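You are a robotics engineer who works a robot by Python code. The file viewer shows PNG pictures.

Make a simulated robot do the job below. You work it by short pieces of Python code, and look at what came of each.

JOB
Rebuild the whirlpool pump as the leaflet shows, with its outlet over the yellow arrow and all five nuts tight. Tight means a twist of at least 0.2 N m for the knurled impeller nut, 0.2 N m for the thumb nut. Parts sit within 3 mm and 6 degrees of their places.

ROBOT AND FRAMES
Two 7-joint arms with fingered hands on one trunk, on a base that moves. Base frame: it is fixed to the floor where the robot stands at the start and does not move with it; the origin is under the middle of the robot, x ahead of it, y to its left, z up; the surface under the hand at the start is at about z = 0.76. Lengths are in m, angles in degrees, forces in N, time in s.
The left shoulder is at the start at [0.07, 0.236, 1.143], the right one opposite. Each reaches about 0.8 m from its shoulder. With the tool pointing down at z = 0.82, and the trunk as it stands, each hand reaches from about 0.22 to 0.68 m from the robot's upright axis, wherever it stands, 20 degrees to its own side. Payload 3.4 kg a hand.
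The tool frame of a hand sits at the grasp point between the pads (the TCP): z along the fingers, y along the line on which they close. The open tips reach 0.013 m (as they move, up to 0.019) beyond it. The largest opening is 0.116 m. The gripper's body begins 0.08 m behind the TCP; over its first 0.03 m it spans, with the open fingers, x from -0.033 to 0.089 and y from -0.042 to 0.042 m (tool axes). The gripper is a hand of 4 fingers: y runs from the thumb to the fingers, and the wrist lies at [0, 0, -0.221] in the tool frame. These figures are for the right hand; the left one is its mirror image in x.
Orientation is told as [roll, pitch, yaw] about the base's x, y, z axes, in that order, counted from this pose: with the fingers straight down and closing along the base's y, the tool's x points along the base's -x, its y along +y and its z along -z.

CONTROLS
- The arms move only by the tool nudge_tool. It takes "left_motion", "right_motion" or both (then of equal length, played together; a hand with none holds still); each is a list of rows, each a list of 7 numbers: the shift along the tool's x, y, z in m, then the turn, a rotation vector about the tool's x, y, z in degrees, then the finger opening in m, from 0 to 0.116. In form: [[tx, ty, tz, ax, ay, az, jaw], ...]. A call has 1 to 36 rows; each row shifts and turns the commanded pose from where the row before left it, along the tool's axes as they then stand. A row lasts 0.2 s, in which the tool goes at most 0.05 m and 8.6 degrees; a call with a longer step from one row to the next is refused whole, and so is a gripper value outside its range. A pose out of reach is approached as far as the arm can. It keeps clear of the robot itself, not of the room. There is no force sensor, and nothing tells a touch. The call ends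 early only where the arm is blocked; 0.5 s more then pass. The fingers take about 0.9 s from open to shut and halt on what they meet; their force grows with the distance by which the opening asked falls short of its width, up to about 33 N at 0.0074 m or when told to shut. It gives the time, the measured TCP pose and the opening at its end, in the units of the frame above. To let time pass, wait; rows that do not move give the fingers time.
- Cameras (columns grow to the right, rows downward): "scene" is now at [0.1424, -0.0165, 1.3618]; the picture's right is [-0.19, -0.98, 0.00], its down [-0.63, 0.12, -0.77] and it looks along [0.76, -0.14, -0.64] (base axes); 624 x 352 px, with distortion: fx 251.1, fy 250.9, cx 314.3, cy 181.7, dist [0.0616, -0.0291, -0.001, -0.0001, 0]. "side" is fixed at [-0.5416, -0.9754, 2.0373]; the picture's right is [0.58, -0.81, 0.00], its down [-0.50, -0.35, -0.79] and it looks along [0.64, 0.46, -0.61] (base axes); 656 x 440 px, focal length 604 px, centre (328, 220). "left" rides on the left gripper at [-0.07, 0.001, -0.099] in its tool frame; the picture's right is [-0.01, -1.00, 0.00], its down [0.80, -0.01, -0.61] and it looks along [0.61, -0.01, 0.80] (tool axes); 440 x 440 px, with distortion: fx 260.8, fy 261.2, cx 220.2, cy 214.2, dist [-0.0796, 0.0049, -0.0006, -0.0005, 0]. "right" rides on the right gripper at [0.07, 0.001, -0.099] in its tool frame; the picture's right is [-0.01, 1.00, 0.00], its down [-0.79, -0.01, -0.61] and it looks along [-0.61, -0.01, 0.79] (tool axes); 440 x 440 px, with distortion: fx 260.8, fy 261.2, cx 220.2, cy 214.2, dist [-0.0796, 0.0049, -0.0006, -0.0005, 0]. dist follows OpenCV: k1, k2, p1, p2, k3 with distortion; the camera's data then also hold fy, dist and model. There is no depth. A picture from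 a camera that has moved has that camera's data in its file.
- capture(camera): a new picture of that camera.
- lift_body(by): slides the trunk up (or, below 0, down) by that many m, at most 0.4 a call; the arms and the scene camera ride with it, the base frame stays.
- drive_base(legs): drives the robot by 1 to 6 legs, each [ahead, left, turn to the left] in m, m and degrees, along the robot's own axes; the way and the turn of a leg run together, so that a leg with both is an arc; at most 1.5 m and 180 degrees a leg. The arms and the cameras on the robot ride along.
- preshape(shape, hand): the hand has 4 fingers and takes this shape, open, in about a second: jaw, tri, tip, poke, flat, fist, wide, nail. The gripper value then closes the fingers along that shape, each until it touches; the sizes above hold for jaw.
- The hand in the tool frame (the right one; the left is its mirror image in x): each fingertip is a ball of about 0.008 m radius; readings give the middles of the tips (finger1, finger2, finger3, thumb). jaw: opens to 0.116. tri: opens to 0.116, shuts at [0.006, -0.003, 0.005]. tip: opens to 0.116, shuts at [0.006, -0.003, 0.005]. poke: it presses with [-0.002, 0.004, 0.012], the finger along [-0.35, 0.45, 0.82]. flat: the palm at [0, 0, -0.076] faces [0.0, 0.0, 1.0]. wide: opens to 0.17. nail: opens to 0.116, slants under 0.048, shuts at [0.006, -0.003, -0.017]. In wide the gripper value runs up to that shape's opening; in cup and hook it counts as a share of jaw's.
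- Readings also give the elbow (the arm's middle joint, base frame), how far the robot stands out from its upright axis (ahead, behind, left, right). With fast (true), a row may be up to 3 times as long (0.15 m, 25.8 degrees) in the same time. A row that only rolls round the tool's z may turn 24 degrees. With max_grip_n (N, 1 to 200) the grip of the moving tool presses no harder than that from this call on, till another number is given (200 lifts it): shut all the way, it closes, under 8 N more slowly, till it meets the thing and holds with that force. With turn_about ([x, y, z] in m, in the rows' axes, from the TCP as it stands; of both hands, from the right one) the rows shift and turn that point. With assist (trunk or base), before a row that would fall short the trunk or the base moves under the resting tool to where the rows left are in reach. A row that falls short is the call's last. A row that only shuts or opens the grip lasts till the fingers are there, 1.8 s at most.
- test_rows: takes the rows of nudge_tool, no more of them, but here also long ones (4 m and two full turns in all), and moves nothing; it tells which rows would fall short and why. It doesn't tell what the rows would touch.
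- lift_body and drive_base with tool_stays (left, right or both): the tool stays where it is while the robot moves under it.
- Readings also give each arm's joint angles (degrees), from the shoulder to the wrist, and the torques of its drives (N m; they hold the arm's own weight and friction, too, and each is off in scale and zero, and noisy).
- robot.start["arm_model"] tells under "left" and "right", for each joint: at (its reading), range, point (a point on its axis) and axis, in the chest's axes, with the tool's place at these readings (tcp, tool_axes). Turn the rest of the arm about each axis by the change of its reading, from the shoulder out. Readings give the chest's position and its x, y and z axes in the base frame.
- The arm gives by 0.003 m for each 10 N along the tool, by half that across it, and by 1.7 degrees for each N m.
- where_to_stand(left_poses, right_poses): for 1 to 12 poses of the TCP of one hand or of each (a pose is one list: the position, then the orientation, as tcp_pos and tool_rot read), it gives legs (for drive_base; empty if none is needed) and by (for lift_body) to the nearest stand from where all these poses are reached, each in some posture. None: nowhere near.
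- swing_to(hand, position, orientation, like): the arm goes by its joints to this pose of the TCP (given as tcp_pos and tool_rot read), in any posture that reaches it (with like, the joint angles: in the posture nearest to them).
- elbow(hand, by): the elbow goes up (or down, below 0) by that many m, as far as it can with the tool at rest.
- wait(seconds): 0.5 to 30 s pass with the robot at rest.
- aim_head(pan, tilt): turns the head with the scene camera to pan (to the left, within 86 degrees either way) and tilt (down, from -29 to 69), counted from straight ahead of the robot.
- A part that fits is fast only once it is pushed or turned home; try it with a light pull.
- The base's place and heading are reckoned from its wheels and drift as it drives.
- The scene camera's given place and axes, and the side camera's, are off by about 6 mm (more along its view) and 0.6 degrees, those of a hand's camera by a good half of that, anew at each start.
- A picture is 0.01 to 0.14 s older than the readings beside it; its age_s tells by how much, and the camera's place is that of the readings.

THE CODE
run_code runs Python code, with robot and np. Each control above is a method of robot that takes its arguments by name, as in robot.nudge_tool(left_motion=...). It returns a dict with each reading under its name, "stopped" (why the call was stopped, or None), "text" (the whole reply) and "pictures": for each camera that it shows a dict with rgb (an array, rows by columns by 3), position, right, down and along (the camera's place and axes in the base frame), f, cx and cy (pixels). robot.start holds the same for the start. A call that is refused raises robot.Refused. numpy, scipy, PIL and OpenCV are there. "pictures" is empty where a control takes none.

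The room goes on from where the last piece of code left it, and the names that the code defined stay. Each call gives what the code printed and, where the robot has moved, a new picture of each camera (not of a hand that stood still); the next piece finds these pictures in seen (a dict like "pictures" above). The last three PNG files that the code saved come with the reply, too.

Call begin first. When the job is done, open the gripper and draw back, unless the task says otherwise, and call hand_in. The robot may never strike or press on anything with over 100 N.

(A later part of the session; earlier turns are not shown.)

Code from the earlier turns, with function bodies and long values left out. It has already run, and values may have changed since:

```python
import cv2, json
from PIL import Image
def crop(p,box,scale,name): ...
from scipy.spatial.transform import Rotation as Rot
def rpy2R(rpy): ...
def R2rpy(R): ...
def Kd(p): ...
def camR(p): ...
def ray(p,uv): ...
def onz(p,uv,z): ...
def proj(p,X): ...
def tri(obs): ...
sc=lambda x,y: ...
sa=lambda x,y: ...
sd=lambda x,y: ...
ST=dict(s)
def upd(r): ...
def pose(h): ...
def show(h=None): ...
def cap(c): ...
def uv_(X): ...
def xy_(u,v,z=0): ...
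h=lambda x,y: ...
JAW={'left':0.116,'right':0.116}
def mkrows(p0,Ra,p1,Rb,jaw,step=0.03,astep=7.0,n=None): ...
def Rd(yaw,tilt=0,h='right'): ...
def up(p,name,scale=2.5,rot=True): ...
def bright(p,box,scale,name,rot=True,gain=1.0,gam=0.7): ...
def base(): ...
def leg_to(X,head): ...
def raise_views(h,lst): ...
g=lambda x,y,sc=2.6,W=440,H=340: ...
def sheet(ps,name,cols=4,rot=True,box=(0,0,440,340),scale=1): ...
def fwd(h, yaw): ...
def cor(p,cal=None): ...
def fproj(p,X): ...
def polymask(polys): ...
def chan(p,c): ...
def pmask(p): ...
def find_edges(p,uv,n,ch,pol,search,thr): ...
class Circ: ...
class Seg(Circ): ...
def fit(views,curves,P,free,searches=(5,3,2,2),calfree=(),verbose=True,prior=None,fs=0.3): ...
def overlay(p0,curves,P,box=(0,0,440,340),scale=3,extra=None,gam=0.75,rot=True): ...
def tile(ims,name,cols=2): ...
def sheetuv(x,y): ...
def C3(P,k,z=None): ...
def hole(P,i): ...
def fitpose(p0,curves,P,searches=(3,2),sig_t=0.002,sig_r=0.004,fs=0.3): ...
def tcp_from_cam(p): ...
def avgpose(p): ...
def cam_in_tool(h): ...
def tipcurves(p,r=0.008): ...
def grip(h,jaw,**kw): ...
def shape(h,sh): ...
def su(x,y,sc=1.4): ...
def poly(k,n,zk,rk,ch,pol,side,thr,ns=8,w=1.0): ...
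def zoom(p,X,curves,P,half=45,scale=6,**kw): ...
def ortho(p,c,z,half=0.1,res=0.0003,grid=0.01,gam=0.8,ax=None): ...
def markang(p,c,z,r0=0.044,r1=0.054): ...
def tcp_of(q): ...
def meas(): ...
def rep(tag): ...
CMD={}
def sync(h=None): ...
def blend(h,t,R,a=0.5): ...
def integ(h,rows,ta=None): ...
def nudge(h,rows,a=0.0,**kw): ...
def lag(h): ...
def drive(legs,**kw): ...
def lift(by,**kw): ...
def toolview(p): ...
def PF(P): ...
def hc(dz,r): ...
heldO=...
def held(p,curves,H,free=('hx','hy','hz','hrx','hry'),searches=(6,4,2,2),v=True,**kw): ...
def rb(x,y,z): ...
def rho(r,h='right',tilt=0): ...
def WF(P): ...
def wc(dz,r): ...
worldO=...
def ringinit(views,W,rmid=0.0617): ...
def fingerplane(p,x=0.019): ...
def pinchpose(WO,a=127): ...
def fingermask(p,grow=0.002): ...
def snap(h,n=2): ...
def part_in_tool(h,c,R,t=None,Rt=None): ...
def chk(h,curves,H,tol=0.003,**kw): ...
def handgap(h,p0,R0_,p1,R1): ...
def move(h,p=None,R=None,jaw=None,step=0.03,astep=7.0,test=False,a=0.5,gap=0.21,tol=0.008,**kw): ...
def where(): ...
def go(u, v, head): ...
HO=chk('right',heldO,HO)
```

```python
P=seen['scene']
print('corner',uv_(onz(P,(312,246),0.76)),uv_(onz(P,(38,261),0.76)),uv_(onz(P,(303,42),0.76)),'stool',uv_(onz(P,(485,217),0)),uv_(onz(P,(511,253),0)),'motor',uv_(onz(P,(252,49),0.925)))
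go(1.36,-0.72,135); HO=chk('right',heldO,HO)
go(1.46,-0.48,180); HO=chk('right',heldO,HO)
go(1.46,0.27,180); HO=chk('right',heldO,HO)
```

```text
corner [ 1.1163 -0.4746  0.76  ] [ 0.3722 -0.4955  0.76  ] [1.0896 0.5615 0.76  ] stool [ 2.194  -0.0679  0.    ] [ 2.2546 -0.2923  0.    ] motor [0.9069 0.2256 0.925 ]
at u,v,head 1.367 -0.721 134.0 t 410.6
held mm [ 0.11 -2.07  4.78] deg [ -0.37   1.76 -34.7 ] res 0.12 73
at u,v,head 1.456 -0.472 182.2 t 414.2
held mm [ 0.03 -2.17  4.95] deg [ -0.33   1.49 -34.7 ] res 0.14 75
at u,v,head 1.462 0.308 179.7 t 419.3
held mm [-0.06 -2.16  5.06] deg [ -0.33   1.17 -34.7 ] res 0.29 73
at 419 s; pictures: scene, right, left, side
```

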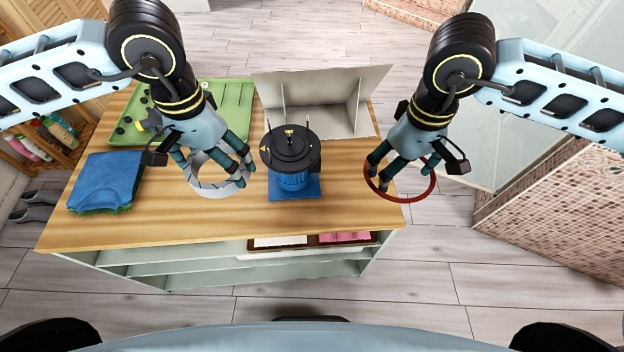

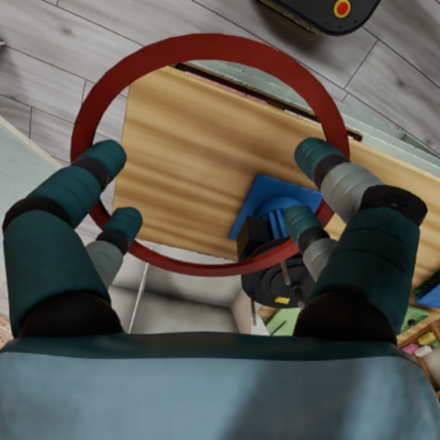

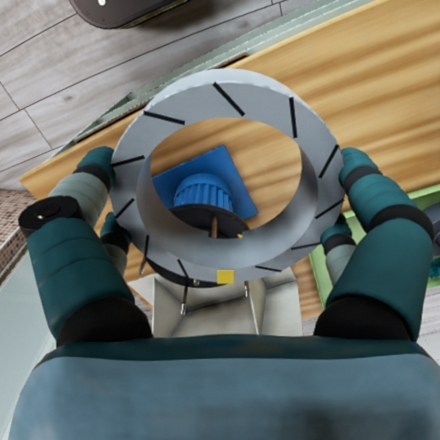

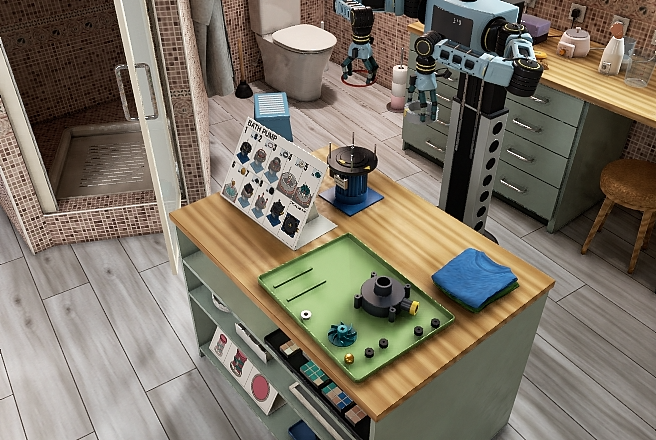

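```python
P=seen['scene']; P['hand']='scene'
def torb(X):
    b,hd=base(); a=np.radians(hd); d=np.array(X)-b; return np.array([d[0]*np.cos(a)+d[1]*np.sin(a),-d[0]*np.sin(a)+d[1]*np.cos(a),d[2]])
e1,e2=onz(P,(34,248),0.76),onz(P,(405,225),0.76); print(torb(e1),torb(e2),uv_(e1),uv_(e2),np.degrees(np.arctan2(*(uv_(e2)-uv_(e1))[1::-1])))
print('motor',torb(onz(P,(290,148),0.922)),uv_(onz(P,(290,148),0.922)))
print('leaflet top',torb(onz(P,(250,74),1.016)),torb(onz(P,(394,64),1.016)))
crop(P,(240,110,340,210),8,'a.png')
```

```text
[0.3532 0.7837 0.76  ] [ 0.4148 -0.269   0.76  ] [ 1.1044 -0.4737  0.76  ] [1.0484 0.5793 0.76  ] 93.04902046588342
motor [0.5796 0.0696 0.922 ] [0.8818 0.2415 0.922 ]
leaflet top [0.7726 0.1843 1.016 ] [ 0.8163 -0.2341  1.016 ]
at 419 s; pictures: a.png
```

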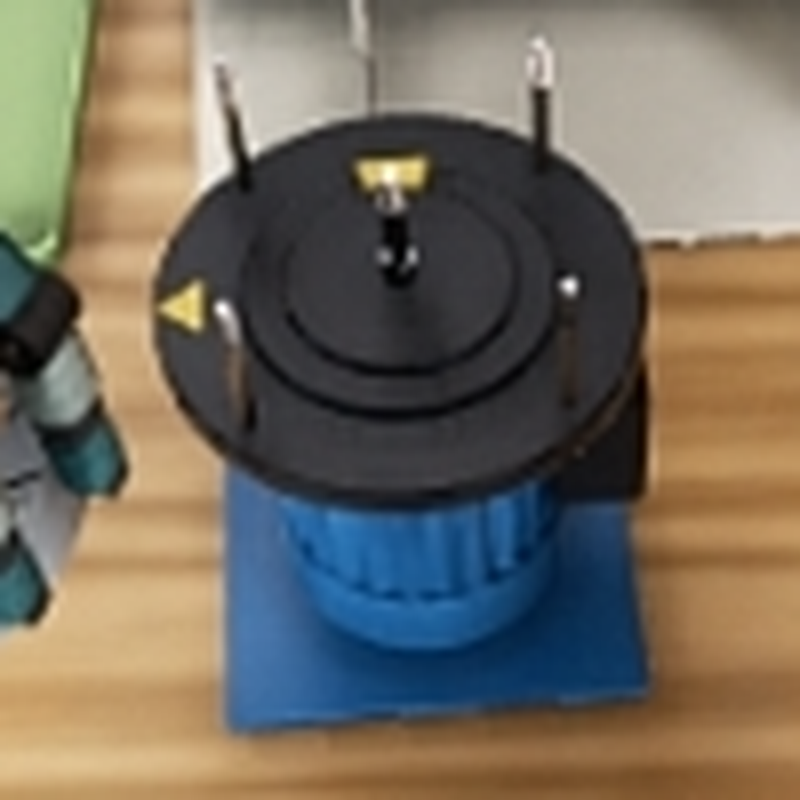

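```python
Mw=onz(P,(290,148),0.922)
drive([[0,0,3.3]]); m=torb(Mw); print(m)
drive([[m[0]-0.465,m[1],0]]); print(torb(Mw)); where()
move('left',rb(0.33,0.27,1.10),rho(150,'left'),step=0.015,astep=3)
HO=chk('right',heldO,HO)
MV=[]
for r_,z,back in [(10,1.04,0.02),(60,1.03,0.0),(110,1.03,0.0),(160,1.04,0.01)]:
    R_=rho(r_); move('right',np.array([Mw[0],Mw[1],z])-back*fwd('right',r_+base()[1]),R_,step=0.015,astep=5); MV.append(snap('right',3)); HO=held(MV[-1],heldO,HO)
tile([overlay(p,[],{},scale=2.2,gam=0.6) for p in MV],'a.png')
```

```text
[0.5858 0.0361 0.922 ]
[ 0.4574 -0.0008  0.922 ]
at u,v,head 1.339 0.261 182.5 t 423.2
held mm [-0.02 -2.34  5.44] deg [ -0.45   0.94 -34.7 ] res 0.21 69
held mm [-0.11 -2.29  4.66] deg [ -0.49   1.61 -34.7 ] res 0.15 61
held mm [-0.19 -2.43  5.19] deg [ -0.29   1.05 -34.7 ] res 0.17 72
held mm [-0.03 -2.25  4.54] deg [ -0.25   1.59 -34.7 ] res 0.23 70
held mm [-0.19 -2.3   5.33] deg [ -0.63   0.77 -34.7 ] res 0.26 69
at 437 s; pictures: scene, right, left, side, a.png
```

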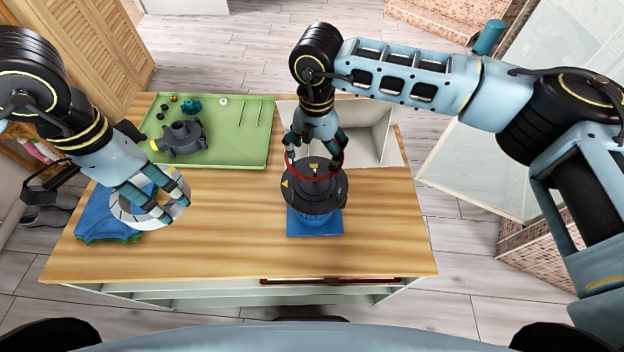

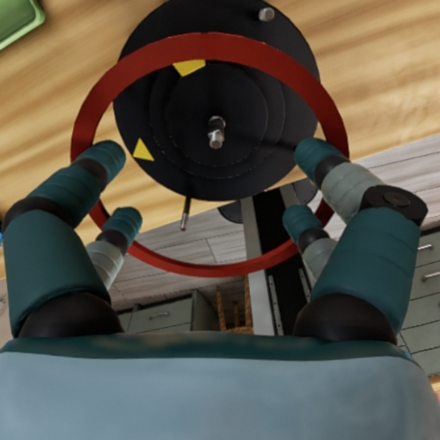

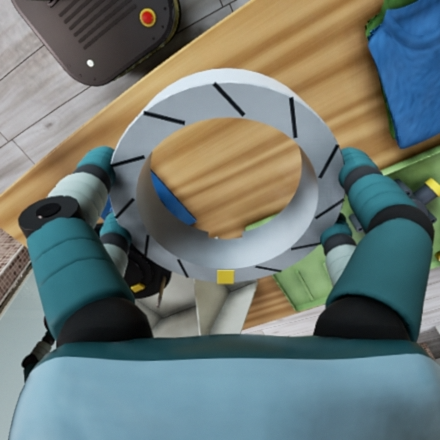

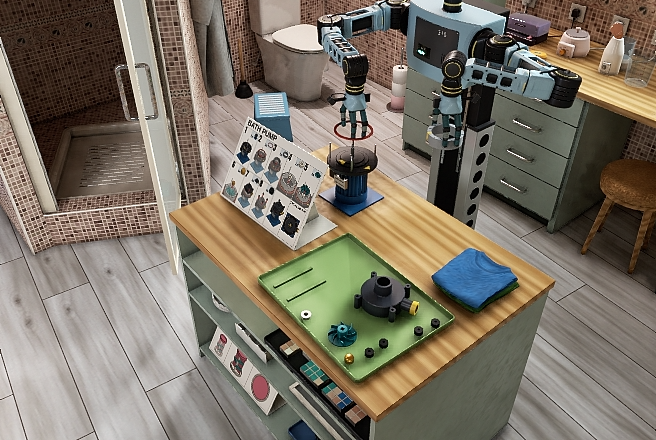

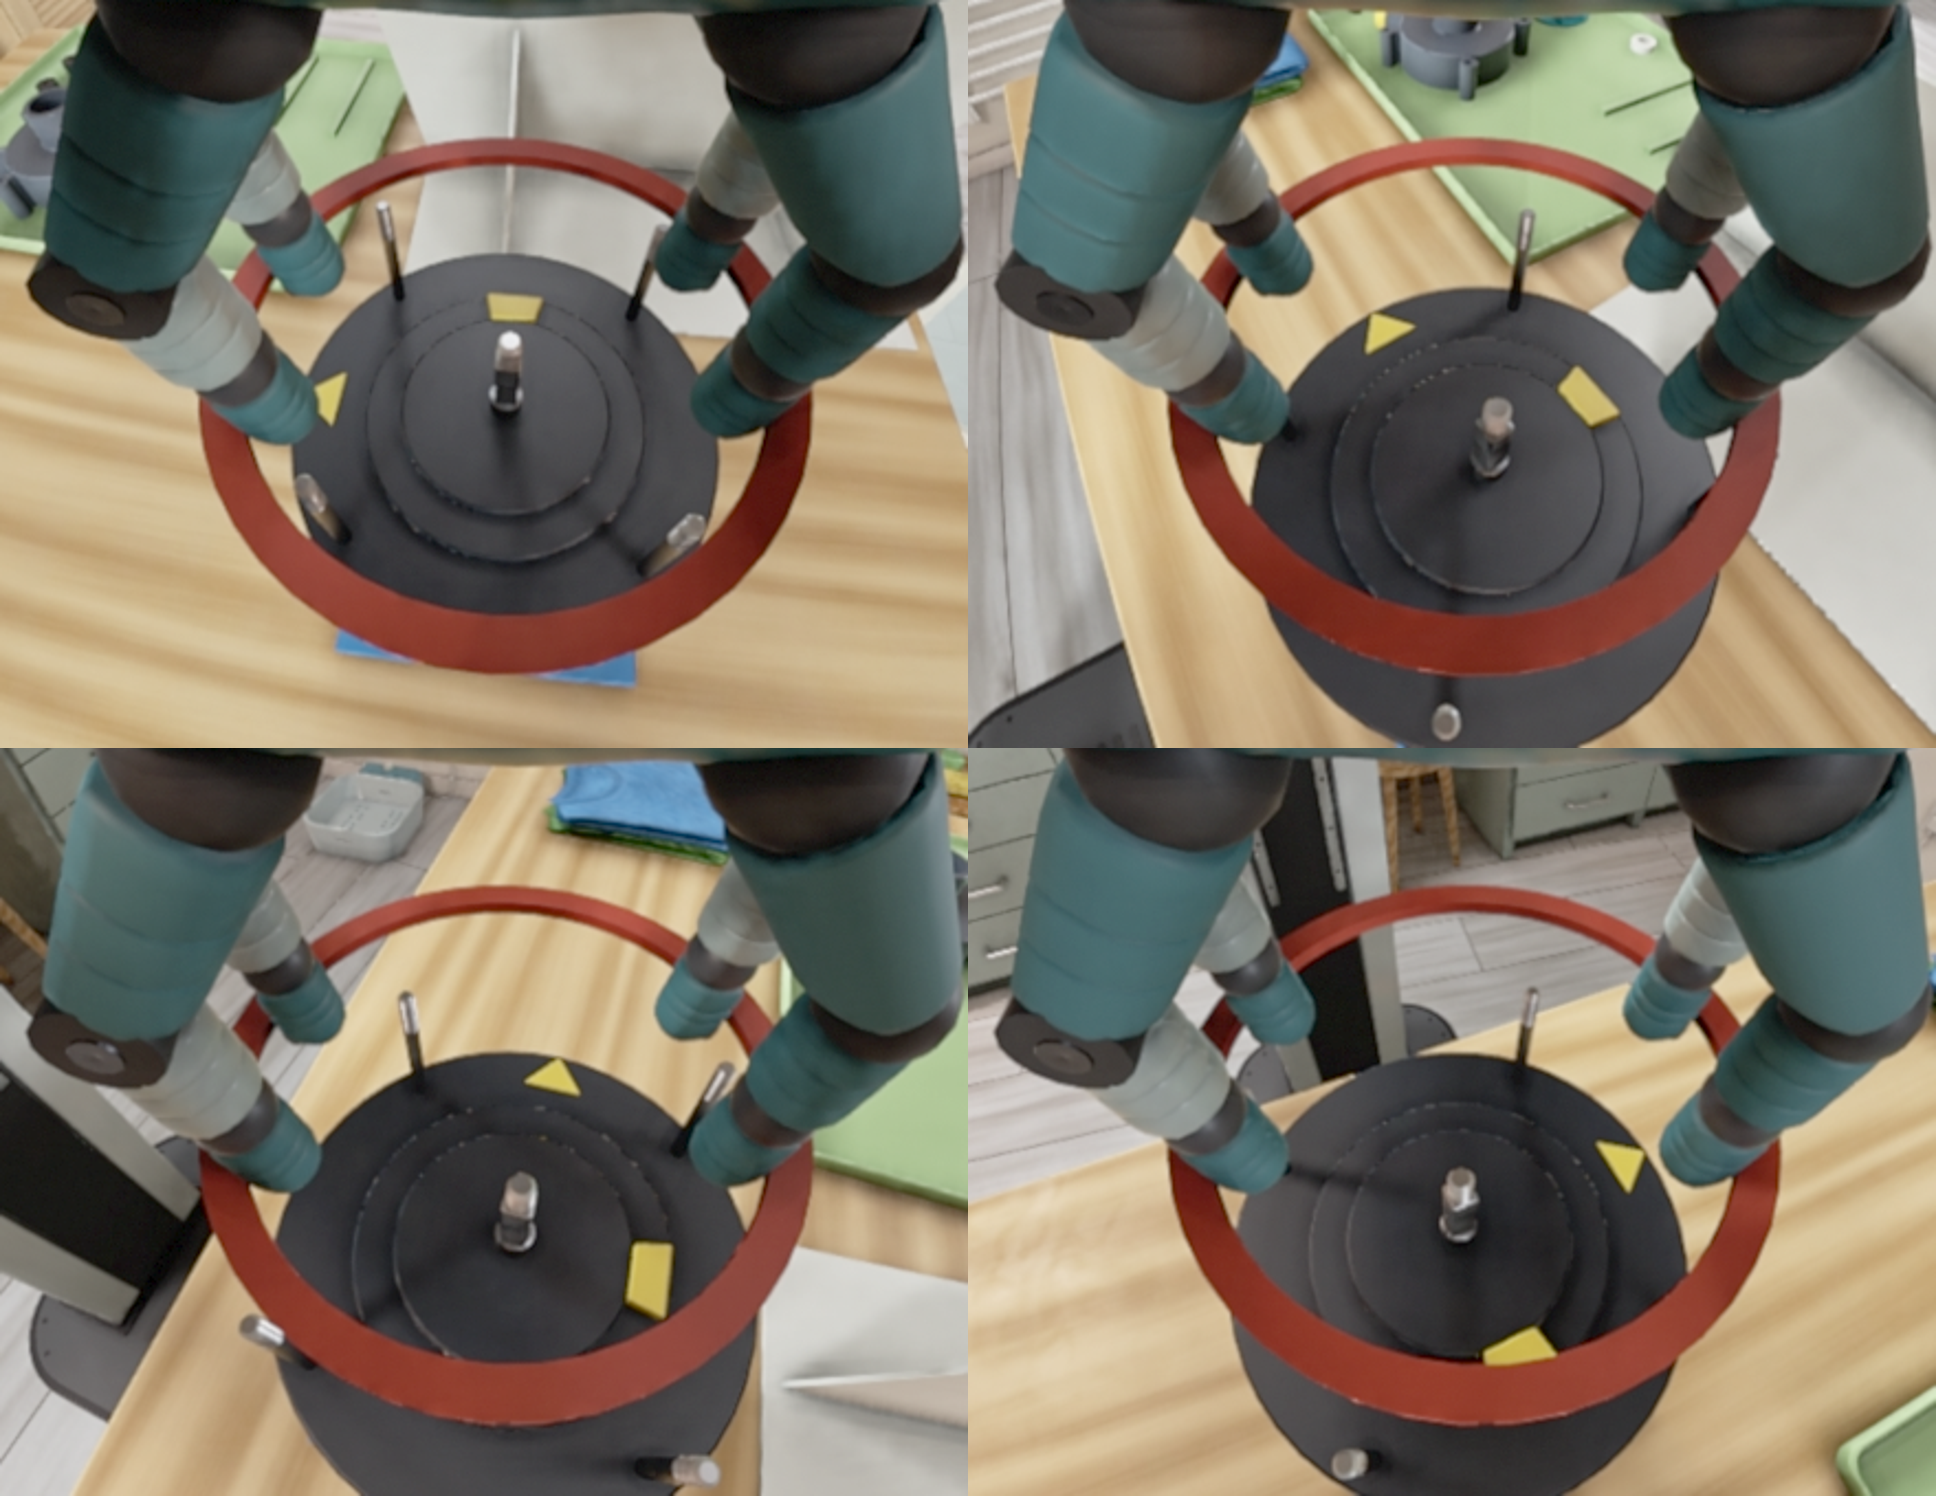

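```python
MC=[cor(p) for p in MV]
s2=lambda x,y:su(x,y,2.2)
pts=dict(shaft=[(0,(510,341)),(1,(1498,408)),(2,(521,1182)),(3,(1461,1176))],
 shaftb=[(0,(506,396)),(1,(1491,460)),(2,(516,1234)),(3,(1459,1224))],
 studFL=[(0,(383,206)),(2,(724,1068))],studFR=[(1,(1528,214)),(2,(709,1472)),(3,(1349,1465))],studNL=[(0,(306,485)),(2,(406,997)),(3,(1533,993))],studNR=[(0,(692,524)),(1,(1445,721)),(2,(252,1328))],
 atip=[(1,(1370,315)),(2,(559,1060)),(3,(1644,1153))],aN=[(0,(332,426)),(1,(1365,354)),(2,(526,1080)),(3,(1597,1141))],aF=[(0,(346,372)),(1,(1415,327)),(2,(581,1096)),(3,(1629,1192))],
 koL=[(0,(487,293)),(1,(1579,367)),(2,(672,1244))],koR=[(0,(542,297)),(1,(1618,414)),(2,(667,1316))],kiL=[(0,(490,316)),(1,(1559,383)),(2,(635,1243))],kiR=[(0,(534,319)),(1,(1593,425)),(2,(628,1302))])
MP={}
for n,o in pts.items():
    X,e=tri([(MC[i],s2(*q)) for i,q in o]); MP[n]=X; d=X-MP['shaft']; print(n,X,'r %.4f a %.1f'%(np.hypot(*d[:2]),np.degrees(np.arctan2(d[1],d[0]))),np.abs(e).max())
```

```text
shaft [0.9046 0.0106 0.9802] r 0.0000 a 0.0 1.0
shaftb [0.9041 0.011  0.9373] r 0.0007 a 142.9 0.6
studFL [ 0.8427 -0.0341  0.9825] r 0.0764 a -144.2 0.2
studFR [0.8815 0.0495 1.0636] r 0.0453 a 120.6 120.4
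studNL [ 0.95   -0.052   0.9811] r 0.0773 a -54.0 1.3
studNR [0.967  0.0561 0.9799] r 0.0773 a 36.1 1.1
atip [ 0.8907 -0.0764  0.9188] r 0.0881 a -99.1 0.5
aN [ 0.9056 -0.0614  0.921 ] r 0.0720 a -89.2 1.1
aF [ 0.881  -0.0572  0.9208] r 0.0717 a -109.2 0.6
koL [0.8489 0.0069 0.9308] r 0.0558 a -176.2 0.8
koR [0.853  0.0311 0.9313] r 0.0555 a 158.3 1.0
kiL [0.8617 0.0073 0.9316] r 0.0431 a -175.6 1.5
kiR [0.8645 0.0271 0.9307] r 0.0434 a 157.7 0.6
at 437 s; pictures: none, as the robot has not moved
```

```python
def MF(P): return np.array([P['mx'],P['my'],P['mz']]), Rot.from_rotvec([P.get('mrx',0),P.get('mry',0),0]).as_matrix()@Rot.from_euler('z',P['ma']).as_matrix()
def mpt(P,r,a,z):
    c,R=MF(P); a=np.radians(a); return c+R@np.array([r*np.cos(a),r*np.sin(a),z])
def gv(P,k): return P[k] if isinstance(k,str) else k
def mc(dz,r,ro=0,ao=0):
    def fn(P,p):
        c,R=MF(P); return mpt(P,gv(P,ro),ao,gv(P,dz)),gv(P,r),R
    return fn
def mseg(f1,f2,fc):
    def fn(P,p):
        A,B,C=f1(P),f2(P),fc(P); d=(B-A)/np.linalg.norm(B-A); o=(A-C)-d*((A-C)@d); return A,B,o/np.linalg.norm(o)
    return fn
def mcyl(ro,ao,z0,z1,r,sg):
    def fn(P,p):
        A=mpt(P,gv(P,ro),ao,gv(P,z0));B=mpt(P,gv(P,ro),ao,gv(P,z1)); d=(B-A)/np.linalg.norm(B-A)
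        o=np.cross(d,A-p['position']); o*=sg/np.linalg.norm(o); return A+o*gv(P,r),B+o*gv(P,r),o
    return fn
M=dict(mx=0.9046,my=0.0106,mz=0.9205,ma=np.radians(171),pr=0.089,pth=-0.010,s1r=0.0565,s1z=0.005,s2r=0.0415,s2z=0.010,sR=0.0771,str=0.0027,stz=0.060,kz=0.0105,kro=0.0557,kri=0.0432,ka=12.8,at=0.0875,ab=0.072,aa=10.0)
aT=lambda P:mpt(P,P['at'],90,0.0003);aA=lambda P:mpt(P,P['ab'],90+P['aa'],0.0003);aB=lambda P:mpt(P,P['ab'],90-P['aa'],0.0003);aC=lambda P:mpt(P,0.077,90,0.0003)
cArrow=[Seg(mseg(a,b,aC),'yel',-1,None,6,n=8) for a,b in((aT,aA),(aA,aB),(aB,aT))]
k1=lambda P:mpt(P,P['kro'],P['ka'],P['kz']);k2=lambda P:mpt(P,P['kro'],-P['ka'],P['kz']);k3=lambda P:mpt(P,P['kri'],-P['ka'],P['kz']);k4=lambda P:mpt(P,P['kri'],P['ka'],P['kz']);kC=lambda P:mpt(P,0.048,0,P['kz'])
cKey=[Seg(mseg(a,b,kC),'yel',-1,'far',6,n=8,mar=-0.3) for a,b in((k1,k2),(k2,k3),(k3,k4),(k4,k1))]
cPlate=[Circ(mc(0,'pr'),'R',1,'far',thr=8,n=120),Circ(mc('pth','pr'),'R',1,'near',thr=8,n=120)]
cStud=[Seg(mcyl('sR',45+90*i,0.006,0.05,'str',sg),'rgb',0,None,5,n=12,w=0.7) for i in range(4) for sg in(1,-1)]
cSteps=[Circ(mc('s1z','s1r'),'lum',0,None,1.5,n=90,w=0.6),Circ(mc('s2z','s2r'),'lum',0,None,1.5,n=72,w=0.6)]
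def addmask(p,m): p['mask']=pmask(p)|m
def redmask(p): return cv2.dilate((chan(p,'red')>30).astype(np.uint8)&(p['rgb'][...,1].astype(int)-p['rgb'][...,2]<22),np.ones((7,7),np.uint8))>0
for p in MV: p['mask0']=p['mask'].copy(); addmask(p,redmask(p))
cM=cArrow+cKey+cPlate+cStud
M=fit(MV,cM,M,['mx','my','mz','ma','pr','pth','str','kz','kro','kri','ka','at','ab','aa'],searches=(5,3,2,2))
for it in range(2):
    MF_=[fitpose(p,cM,M,sig_t=0.0006,sig_r=0.001)[0] for p in MV]
    M=fit(MF_,cM,M,['pr','pth','str','kz','kro','kri','ka','at','ab','aa','mx','my','mz','ma'],searches=(2,2),verbose=it==1)
M=fit(MF_,cSteps,M,['s1r','s1z','s2r','s2z'],searches=(4,3,2))
tile([overlay(p,cM+cSteps,M,box=(90,20,350,260),scale=3.5,gam=0.55) for p in MF_],'a.png')
```

```text
n 595 med 0.182 per view [0.56, 0.31, 0.11, 0.11]
{'mx': 0.9042, 'my': 0.0108, 'mz': 0.92, 'ma': 2.9833, 'pr': 0.0883, 'pth': 285036213.2096, 'str': 0.0027, 'kz': 0.0111, 'kro': 0.0553, 'kri': 0.0419, 'ka': 13.3845, 'at': 0.0878, 'ab': 0.0721, 'aa': 10.8478}
n 580 med 0.103 per view [0.12, 0.1, 0.09, 0.11]
{'pr': 0.0882, 'pth': 27363476520.3149, 'str': 0.0027, 'kz': 0.0112, 'kro': 0.0553, 'kri': 0.0418, 'ka': 13.3746, 'at': 0.0875, 'ab': 0.072, 'aa': 11.0188, 'mx': 0.9041, 'my': 0.0108, 'mz': 0.9201, 'ma': 2.9845}
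n 496 med 0.516 per view [0.69, 0.43, 0.47, 0.44]
{'s1r': 0.0572, 's1z': 0.0062, 's2r': 0.042, 's2z': 0.008}
at 437 s; pictures: a.png
```

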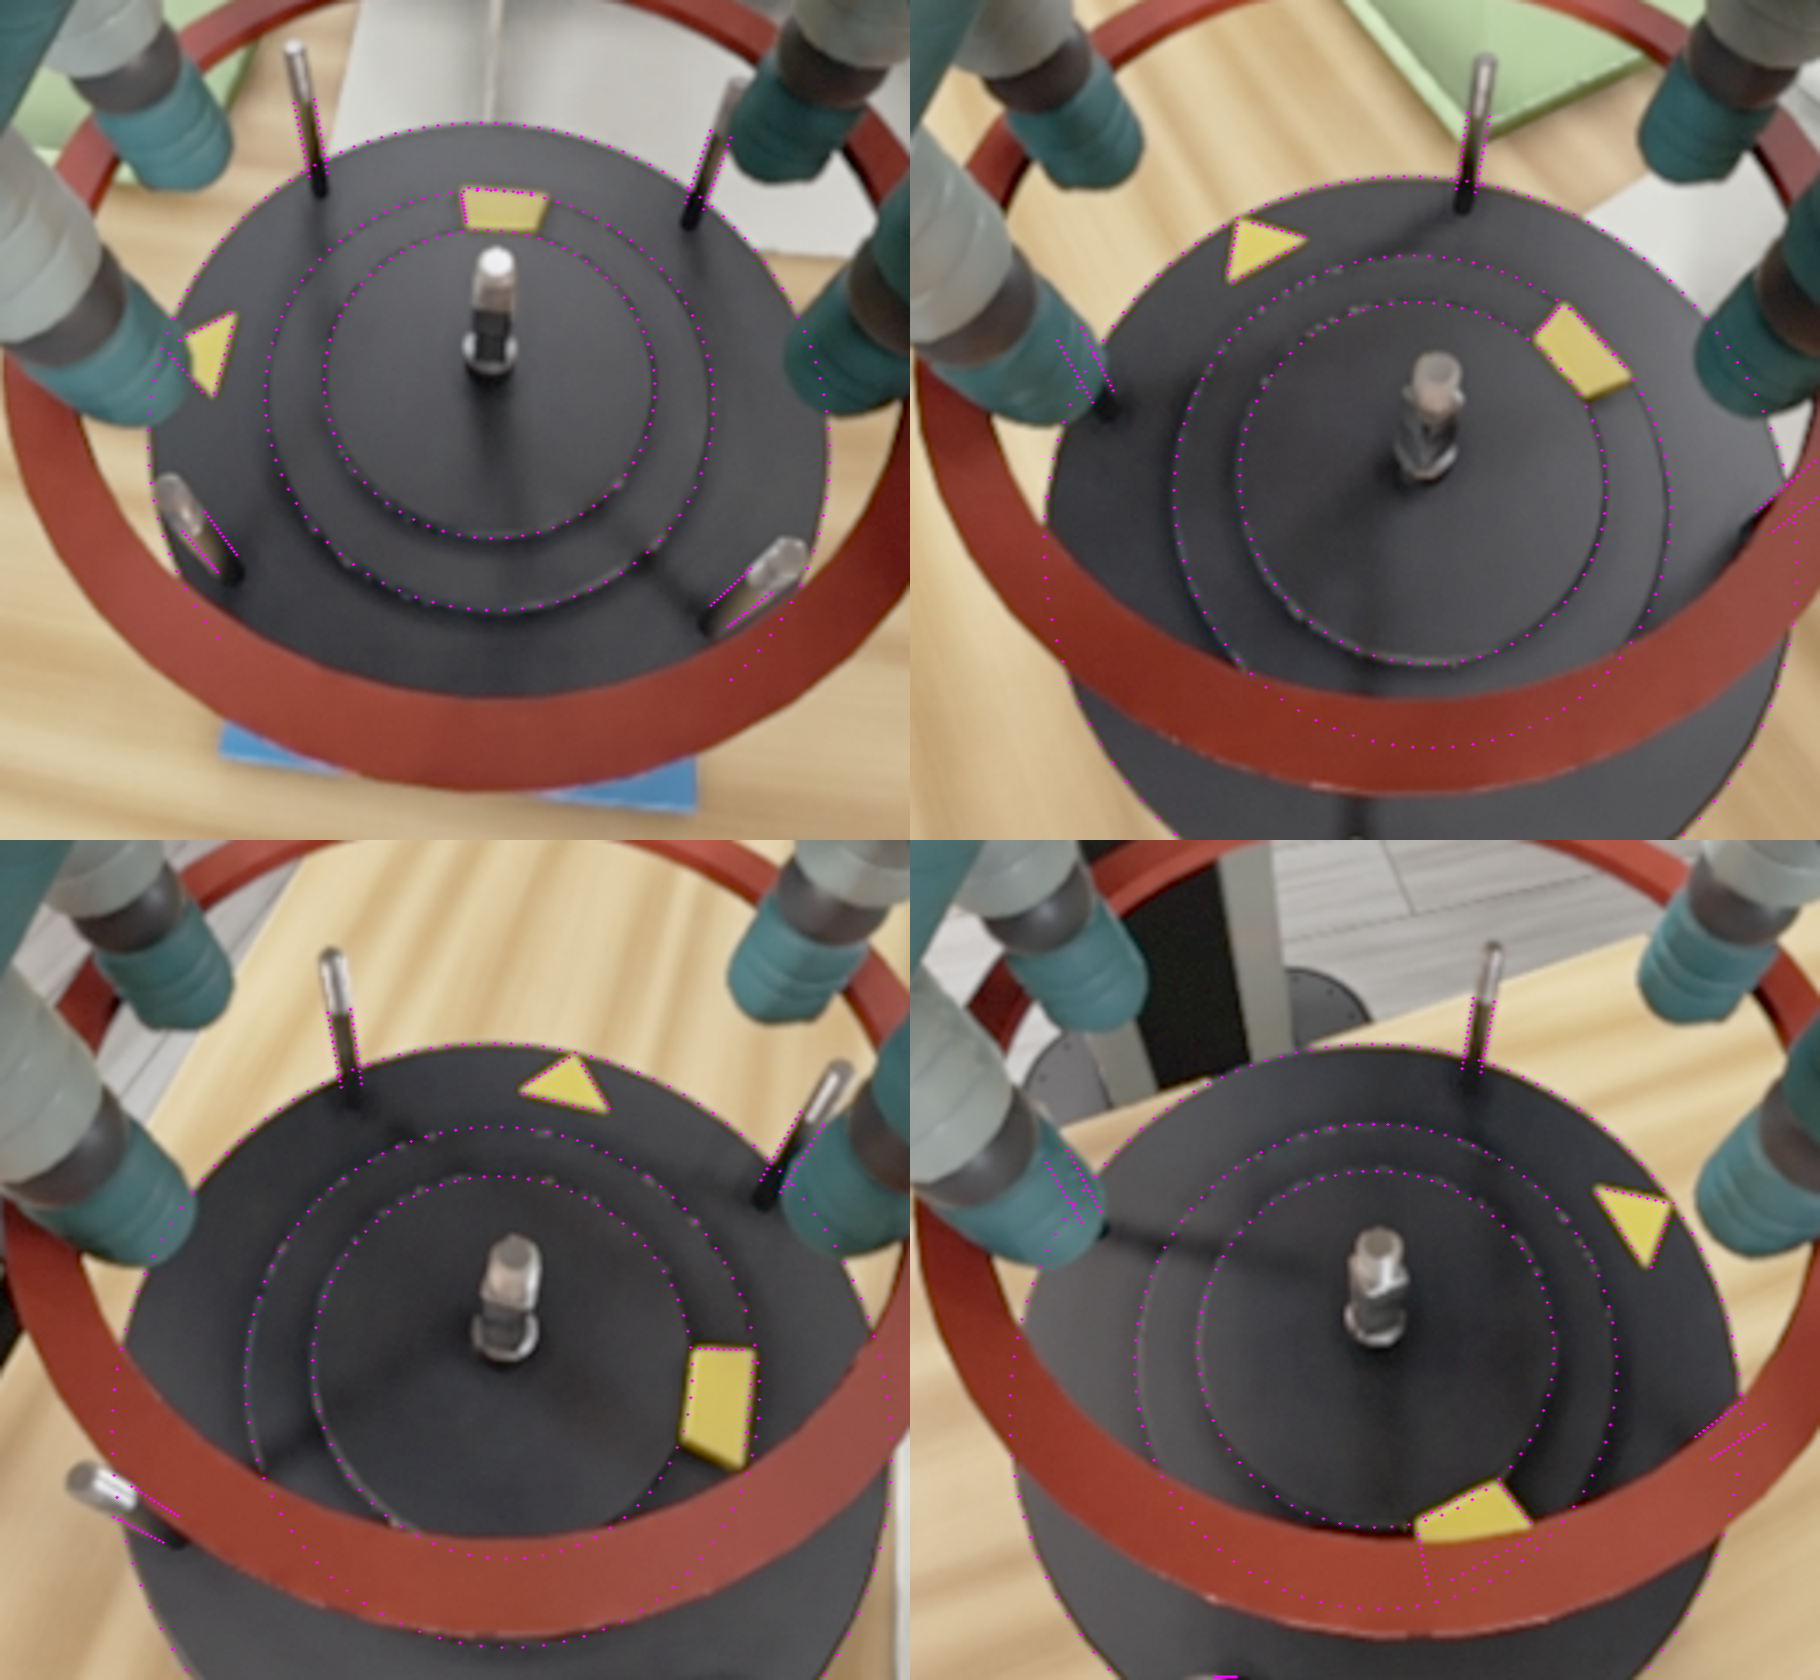

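```python
M['pth']=-0.010
cM=cArrow+cKey+cPlate[:1]+cStud
def locate(p,curves,P,searches=(4,2,2),a=0.5,sig_t=0.0015,sig_r=0.0012):
    q,x,m=fitpose(p,curves,P,searches=searches,sig_t=sig_t,sig_r=sig_r); t,R=tcp_of(q)
    locate.q=q; locate.x=x; locate.m=m
    if a: blend(p['hand'],t,R,a)
    return t,R
def partw(t,R,H):
    c,Rp=PF(H); return t+R@c,R@Rp
def tcp_for(H,c,Rw):
    o,Rp=PF(H); R=Rw@Rp.T; return c-R@o,R
def inmotor(c,R):
    o,Rm=MF(M); d=Rm.T@(c-o); Rr=Rm.T@R
    return d,np.degrees(np.arccos(min(1,Rr[2,2]))),np.degrees(np.arctan2(Rr[1,0],Rr[0,0]))
def lookO(a=0.5):
    global HO
    p=snap('right',2); HO=held(p,heldO,HO,v=False); addmask(p,redmask(p)); t,R=locate(p,cM,M,a=a)
    c,Rw=partw(t,R,HO); d,tl,an=inmotor(c,Rw); print('ring in motor mm',np.round(d*1e3,2),'tilt',round(tl,2),'res',round(locate.m,2),'corr',np.round(locate.x[:3]*1e3,1),'hz',round(HO['hz']*1e3,1),'tcpz',round(t[2],4)); return p,c,d
HO['hrz']=0
def ringto(z,step=0.01):
    Hh=dict(HO,hry=np.radians(1.2),hrx=np.radians(-0.4))
    t,R=tcp_for(Hh,mpt(M,0,0,z),Rot.from_euler('z',182,degrees=True).as_matrix()); move('right',t,R,step=step,astep=5,a=0)
move('right',mpt(M,0,0,0.11),Rd(190+60),step=0.015,astep=5)
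ringto(0.085); p,c,d=lookO()
ringto(0.05); p,c,d=lookO()
ringto(0.025,0.006); p,c,d=lookO()
show('right')
Image.fromarray(overlay(locate.q,cM+cSteps,M,gam=0.55)).save('a.png')
```

```text
ring in motor mm [ 1.35  0.22 84.19] tilt 0.39 res 0.1 corr [-0.5 -0.  -1. ] hz 4.5 tcpz 1.0089
ring in motor mm [ 0.14  0.14 49.76] tilt 0.55 res 0.14 corr [-1.6 -0.6 -0.8] hz 4.5 tcpz 0.9744
ring in motor mm [ 0.14  0.82 24.48] tilt 0.44 res 0.15 corr [-0.7 -0.  -0.8] hz 4.5 tcpz 0.9491
right [0.9044, 0.0075, 0.9493] [0.1, -1.6, -178.3] open 0.081 jaw q [74.9, 15.5, -90.9, 85.4, -105.5, 82.9, 147.1]
base [1.3606, -0.0947, 167.5] chest z 1.2813 t 447.6
at 448 s; pictures: scene, right, side, a.png
```

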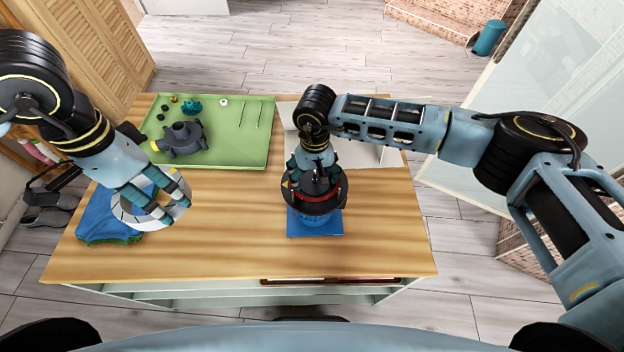

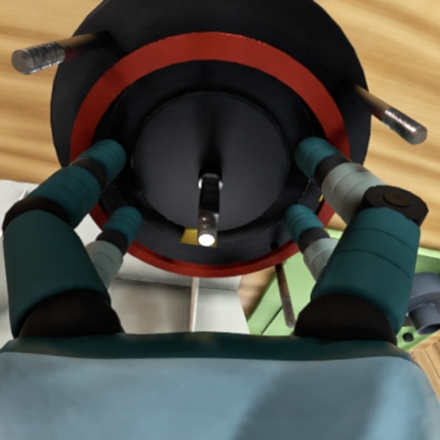

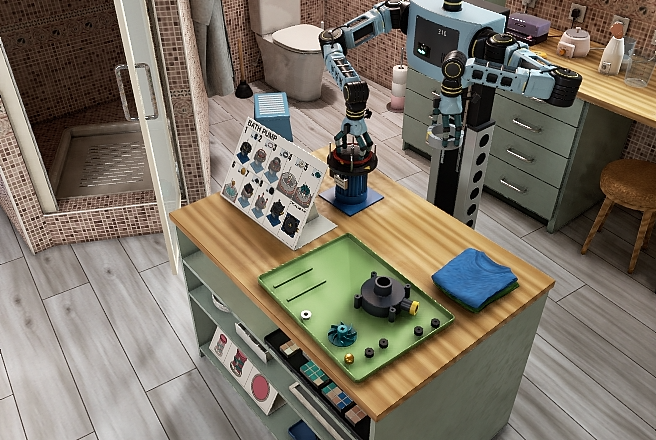

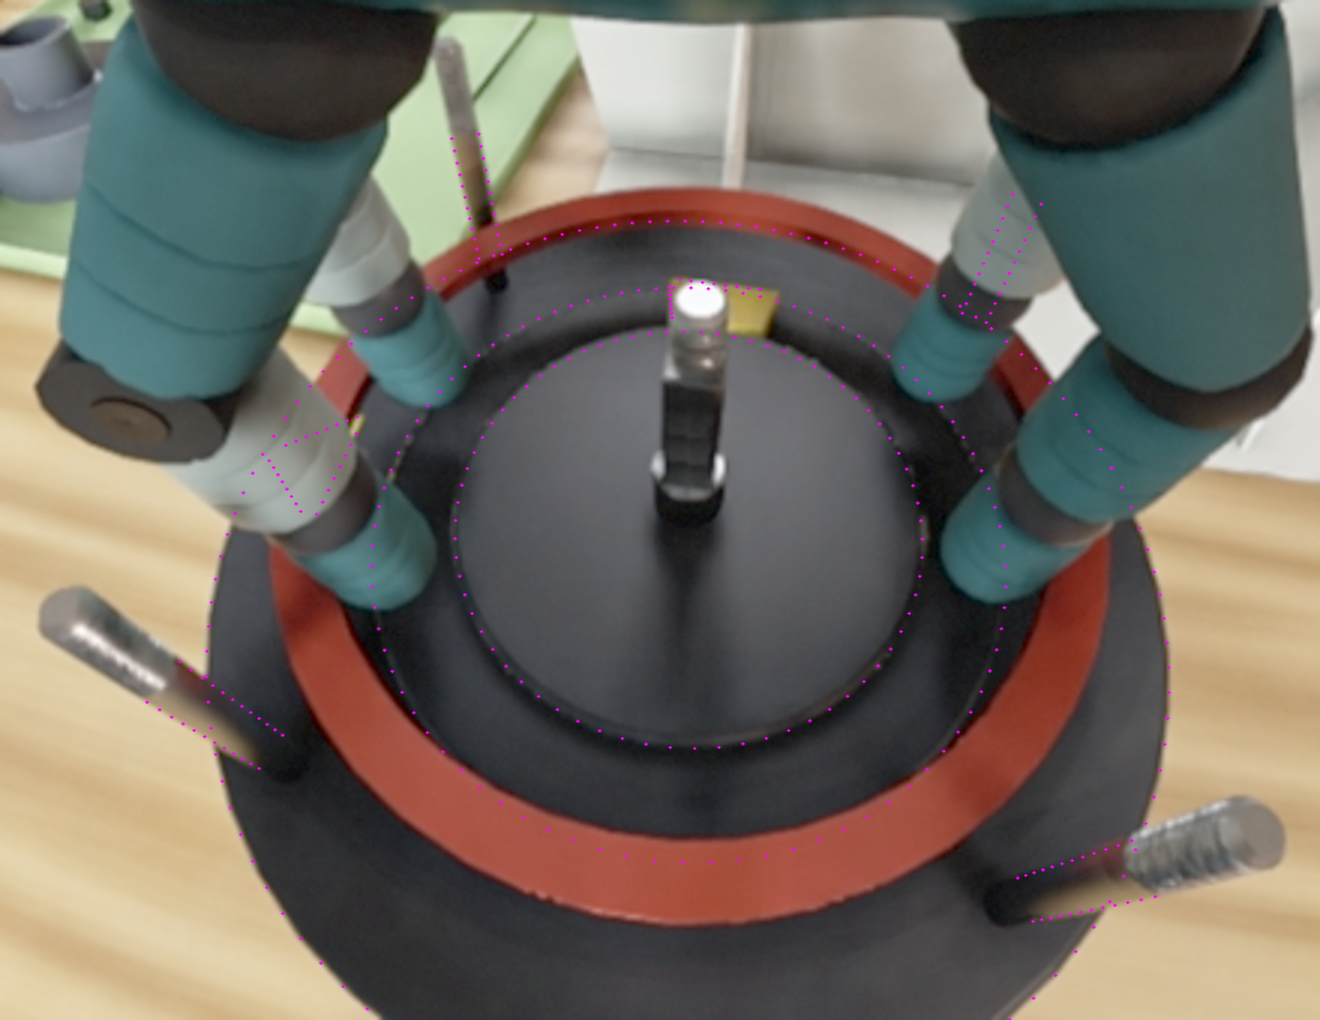

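```python
def shift(h,dw,n=1,hold=1,**kw):
    # shift the commanded pose by a world vector
    d=CMD[h][1].T@np.array(dw,float); return nudge(h,[[*(d/n),0,0,0,JAW[h]]]*n+[[0,0,0,0,0,0,JAW[h]]]*hold,**kw)
ringto(0.016,0.004); p,c,d=lookO(0.3)
for i in range(8):
    if np.hypot(*d[:2])<0.0004: break
    e=mpt(M,0,0,0.016)-c; e[2]*=0.5; shift('right',0.7*e); p,c,d=lookO(0.0)
print(lag('right'))
if np.hypot(*d[:2])<0.0006:
    grip('right',0.070); upd(robot.wait(seconds=0.6)); print(ST['right_opening'])
    shift('right',[0,0,0.03],4)
    p=snap('right',2); addmask(p,redmask(p)); t,R=locate(p,cM,M,a=0); q=locate.q; q['mask']=fingermask(p)
    c=mpt(M,0,0,0.002); WO=fit([q],worldO,dict(wx=c[0],wy=c[1],wz=c[2],wrx=0,wry=0),['wx','wy','wz','wrx','wry'],searches=(6,4,2,2)); print(inmotor(*WF(WO)))
    Image.fromarray(overlay(q,worldO,WO,gam=0.55)).save('a.png')
```

```text
ring in motor mm [ 0.52 -0.76 15.75] tilt 0.47 res 0.13 corr [-0.2  0.1 -1.6] hz 4.4 tcpz 0.9403
ring in motor mm [-0.37  0.35 15.14] tilt 0.47 res 0.13 corr [-0.8 -0.2 -0.9] hz 4.4 tcpz 0.9397
ring in motor mm [-0.22  0.4  15.49] tilt 0.47 res 0.11 corr [-0.8 -0.2 -0.9] hz 4.4 tcpz 0.94
ring in motor mm [ 0.02  0.38 16.12] tilt 0.59 res 0.13 corr [ 0.3  0.3 -1.4] hz 4.4 tcpz 0.9406
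(array([-0.5, -1.5,  1.3]), array([-0.09,  0.4 ,  0.06]))
0.0618
n 84 med 0.177 per view [0.18]
{'wx': 0.905, 'wy': 0.0102, 'wz': 0.9263, 'wrx': 0.0236, 'wry': 0.0031}
(array([-0.001 ,  0.0005,  0.0062]), np.float64(1.3646239214637408), np.float64(-170.99811754235907))
at 455 s; pictures: scene, right, side, a.png
```

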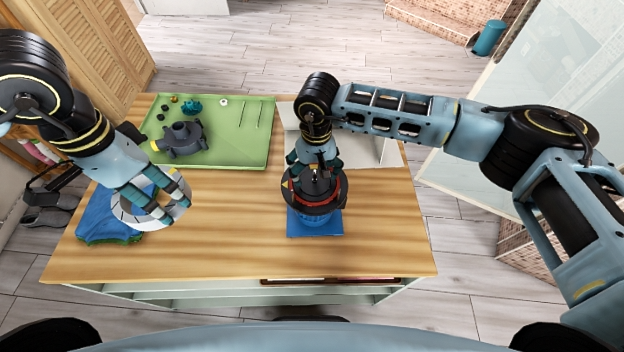

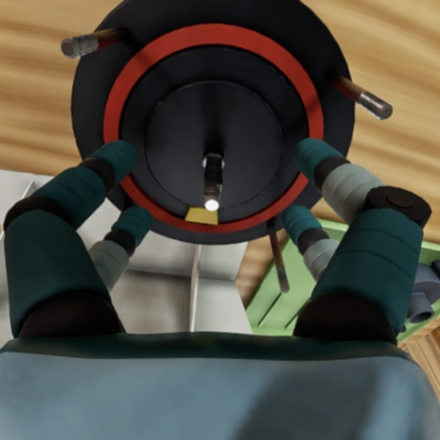

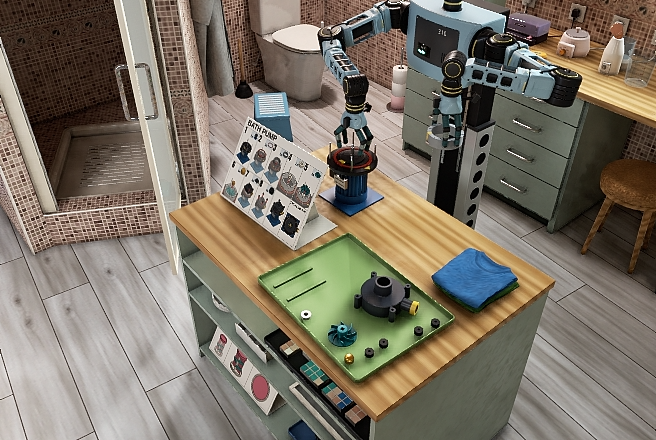

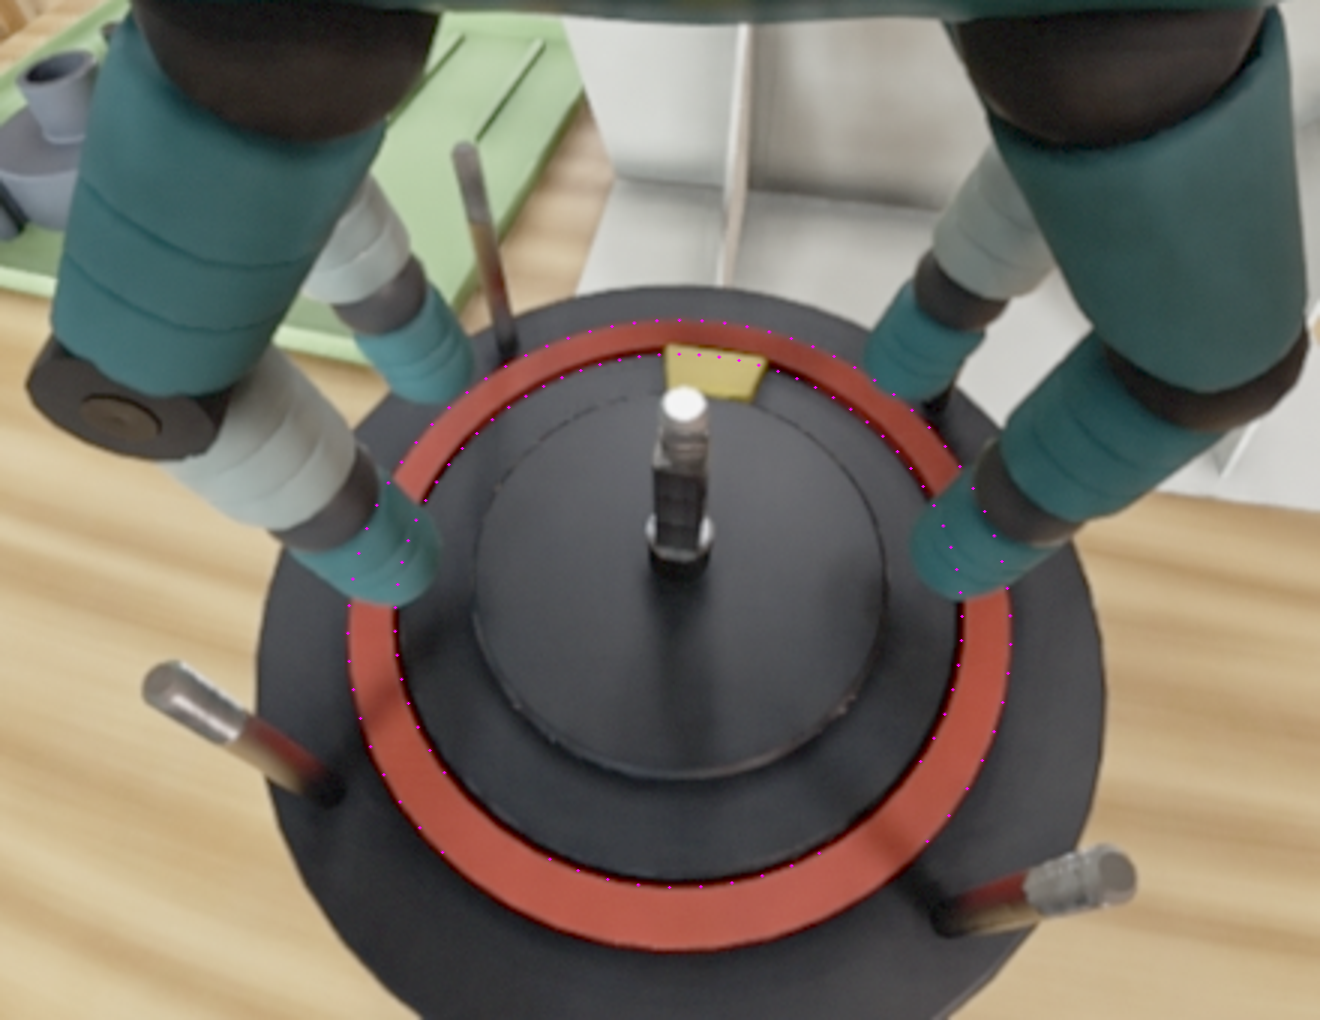

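```python
def viewpose(h,T,az,el,dist,off=28):
    # camera looks along azimuth az (base deg), el deg below horizontal; target seen 'off' deg from the tool's z
    yaw=az if h=='right' else az+180; R=Rd(yaw,90-el-off,h)
    d=np.array([np.cos(np.radians(az))*np.cos(np.radians(el)),np.sin(np.radians(az))*np.cos(np.radians(el)),-np.sin(np.radians(el))])
    return np.array(T)-d*dist-R@cam_in_tool(h)[0],R
shift('right',[0,0,0.06],4); grip('right',0.116)
hd=base()[1]
t,R=viewpose('right',mpt(M,0,0,0.02),hd+65,22,0.235); print(torb(t),move('right',t+[0,0,0.06],R,test=True))
move('right',t+[0,0,0.07],R); move('right',t,R)
SV=[snap('right',3)]; show('right')
tile([zoom(SV[0],mpt(M,0,0,0.02),[],M,115,7,gam=0.55)[350:1250]],'a.png',1)
```

```text
[ 0.4309 -0.094   0.9922] every row is in reach gap 0.314
right [0.9588, 0.0922, 0.9942] [-0.1, -40.0, -127.4] open 0.1155 jaw q [65.6, 65.4, -86.5, 125.0, -105.6, 40.7, 84.2]
base [1.3606, -0.0947, 167.5] chest z 1.2791 t 461.7
at 462 s; pictures: scene, right, side, a.png
```

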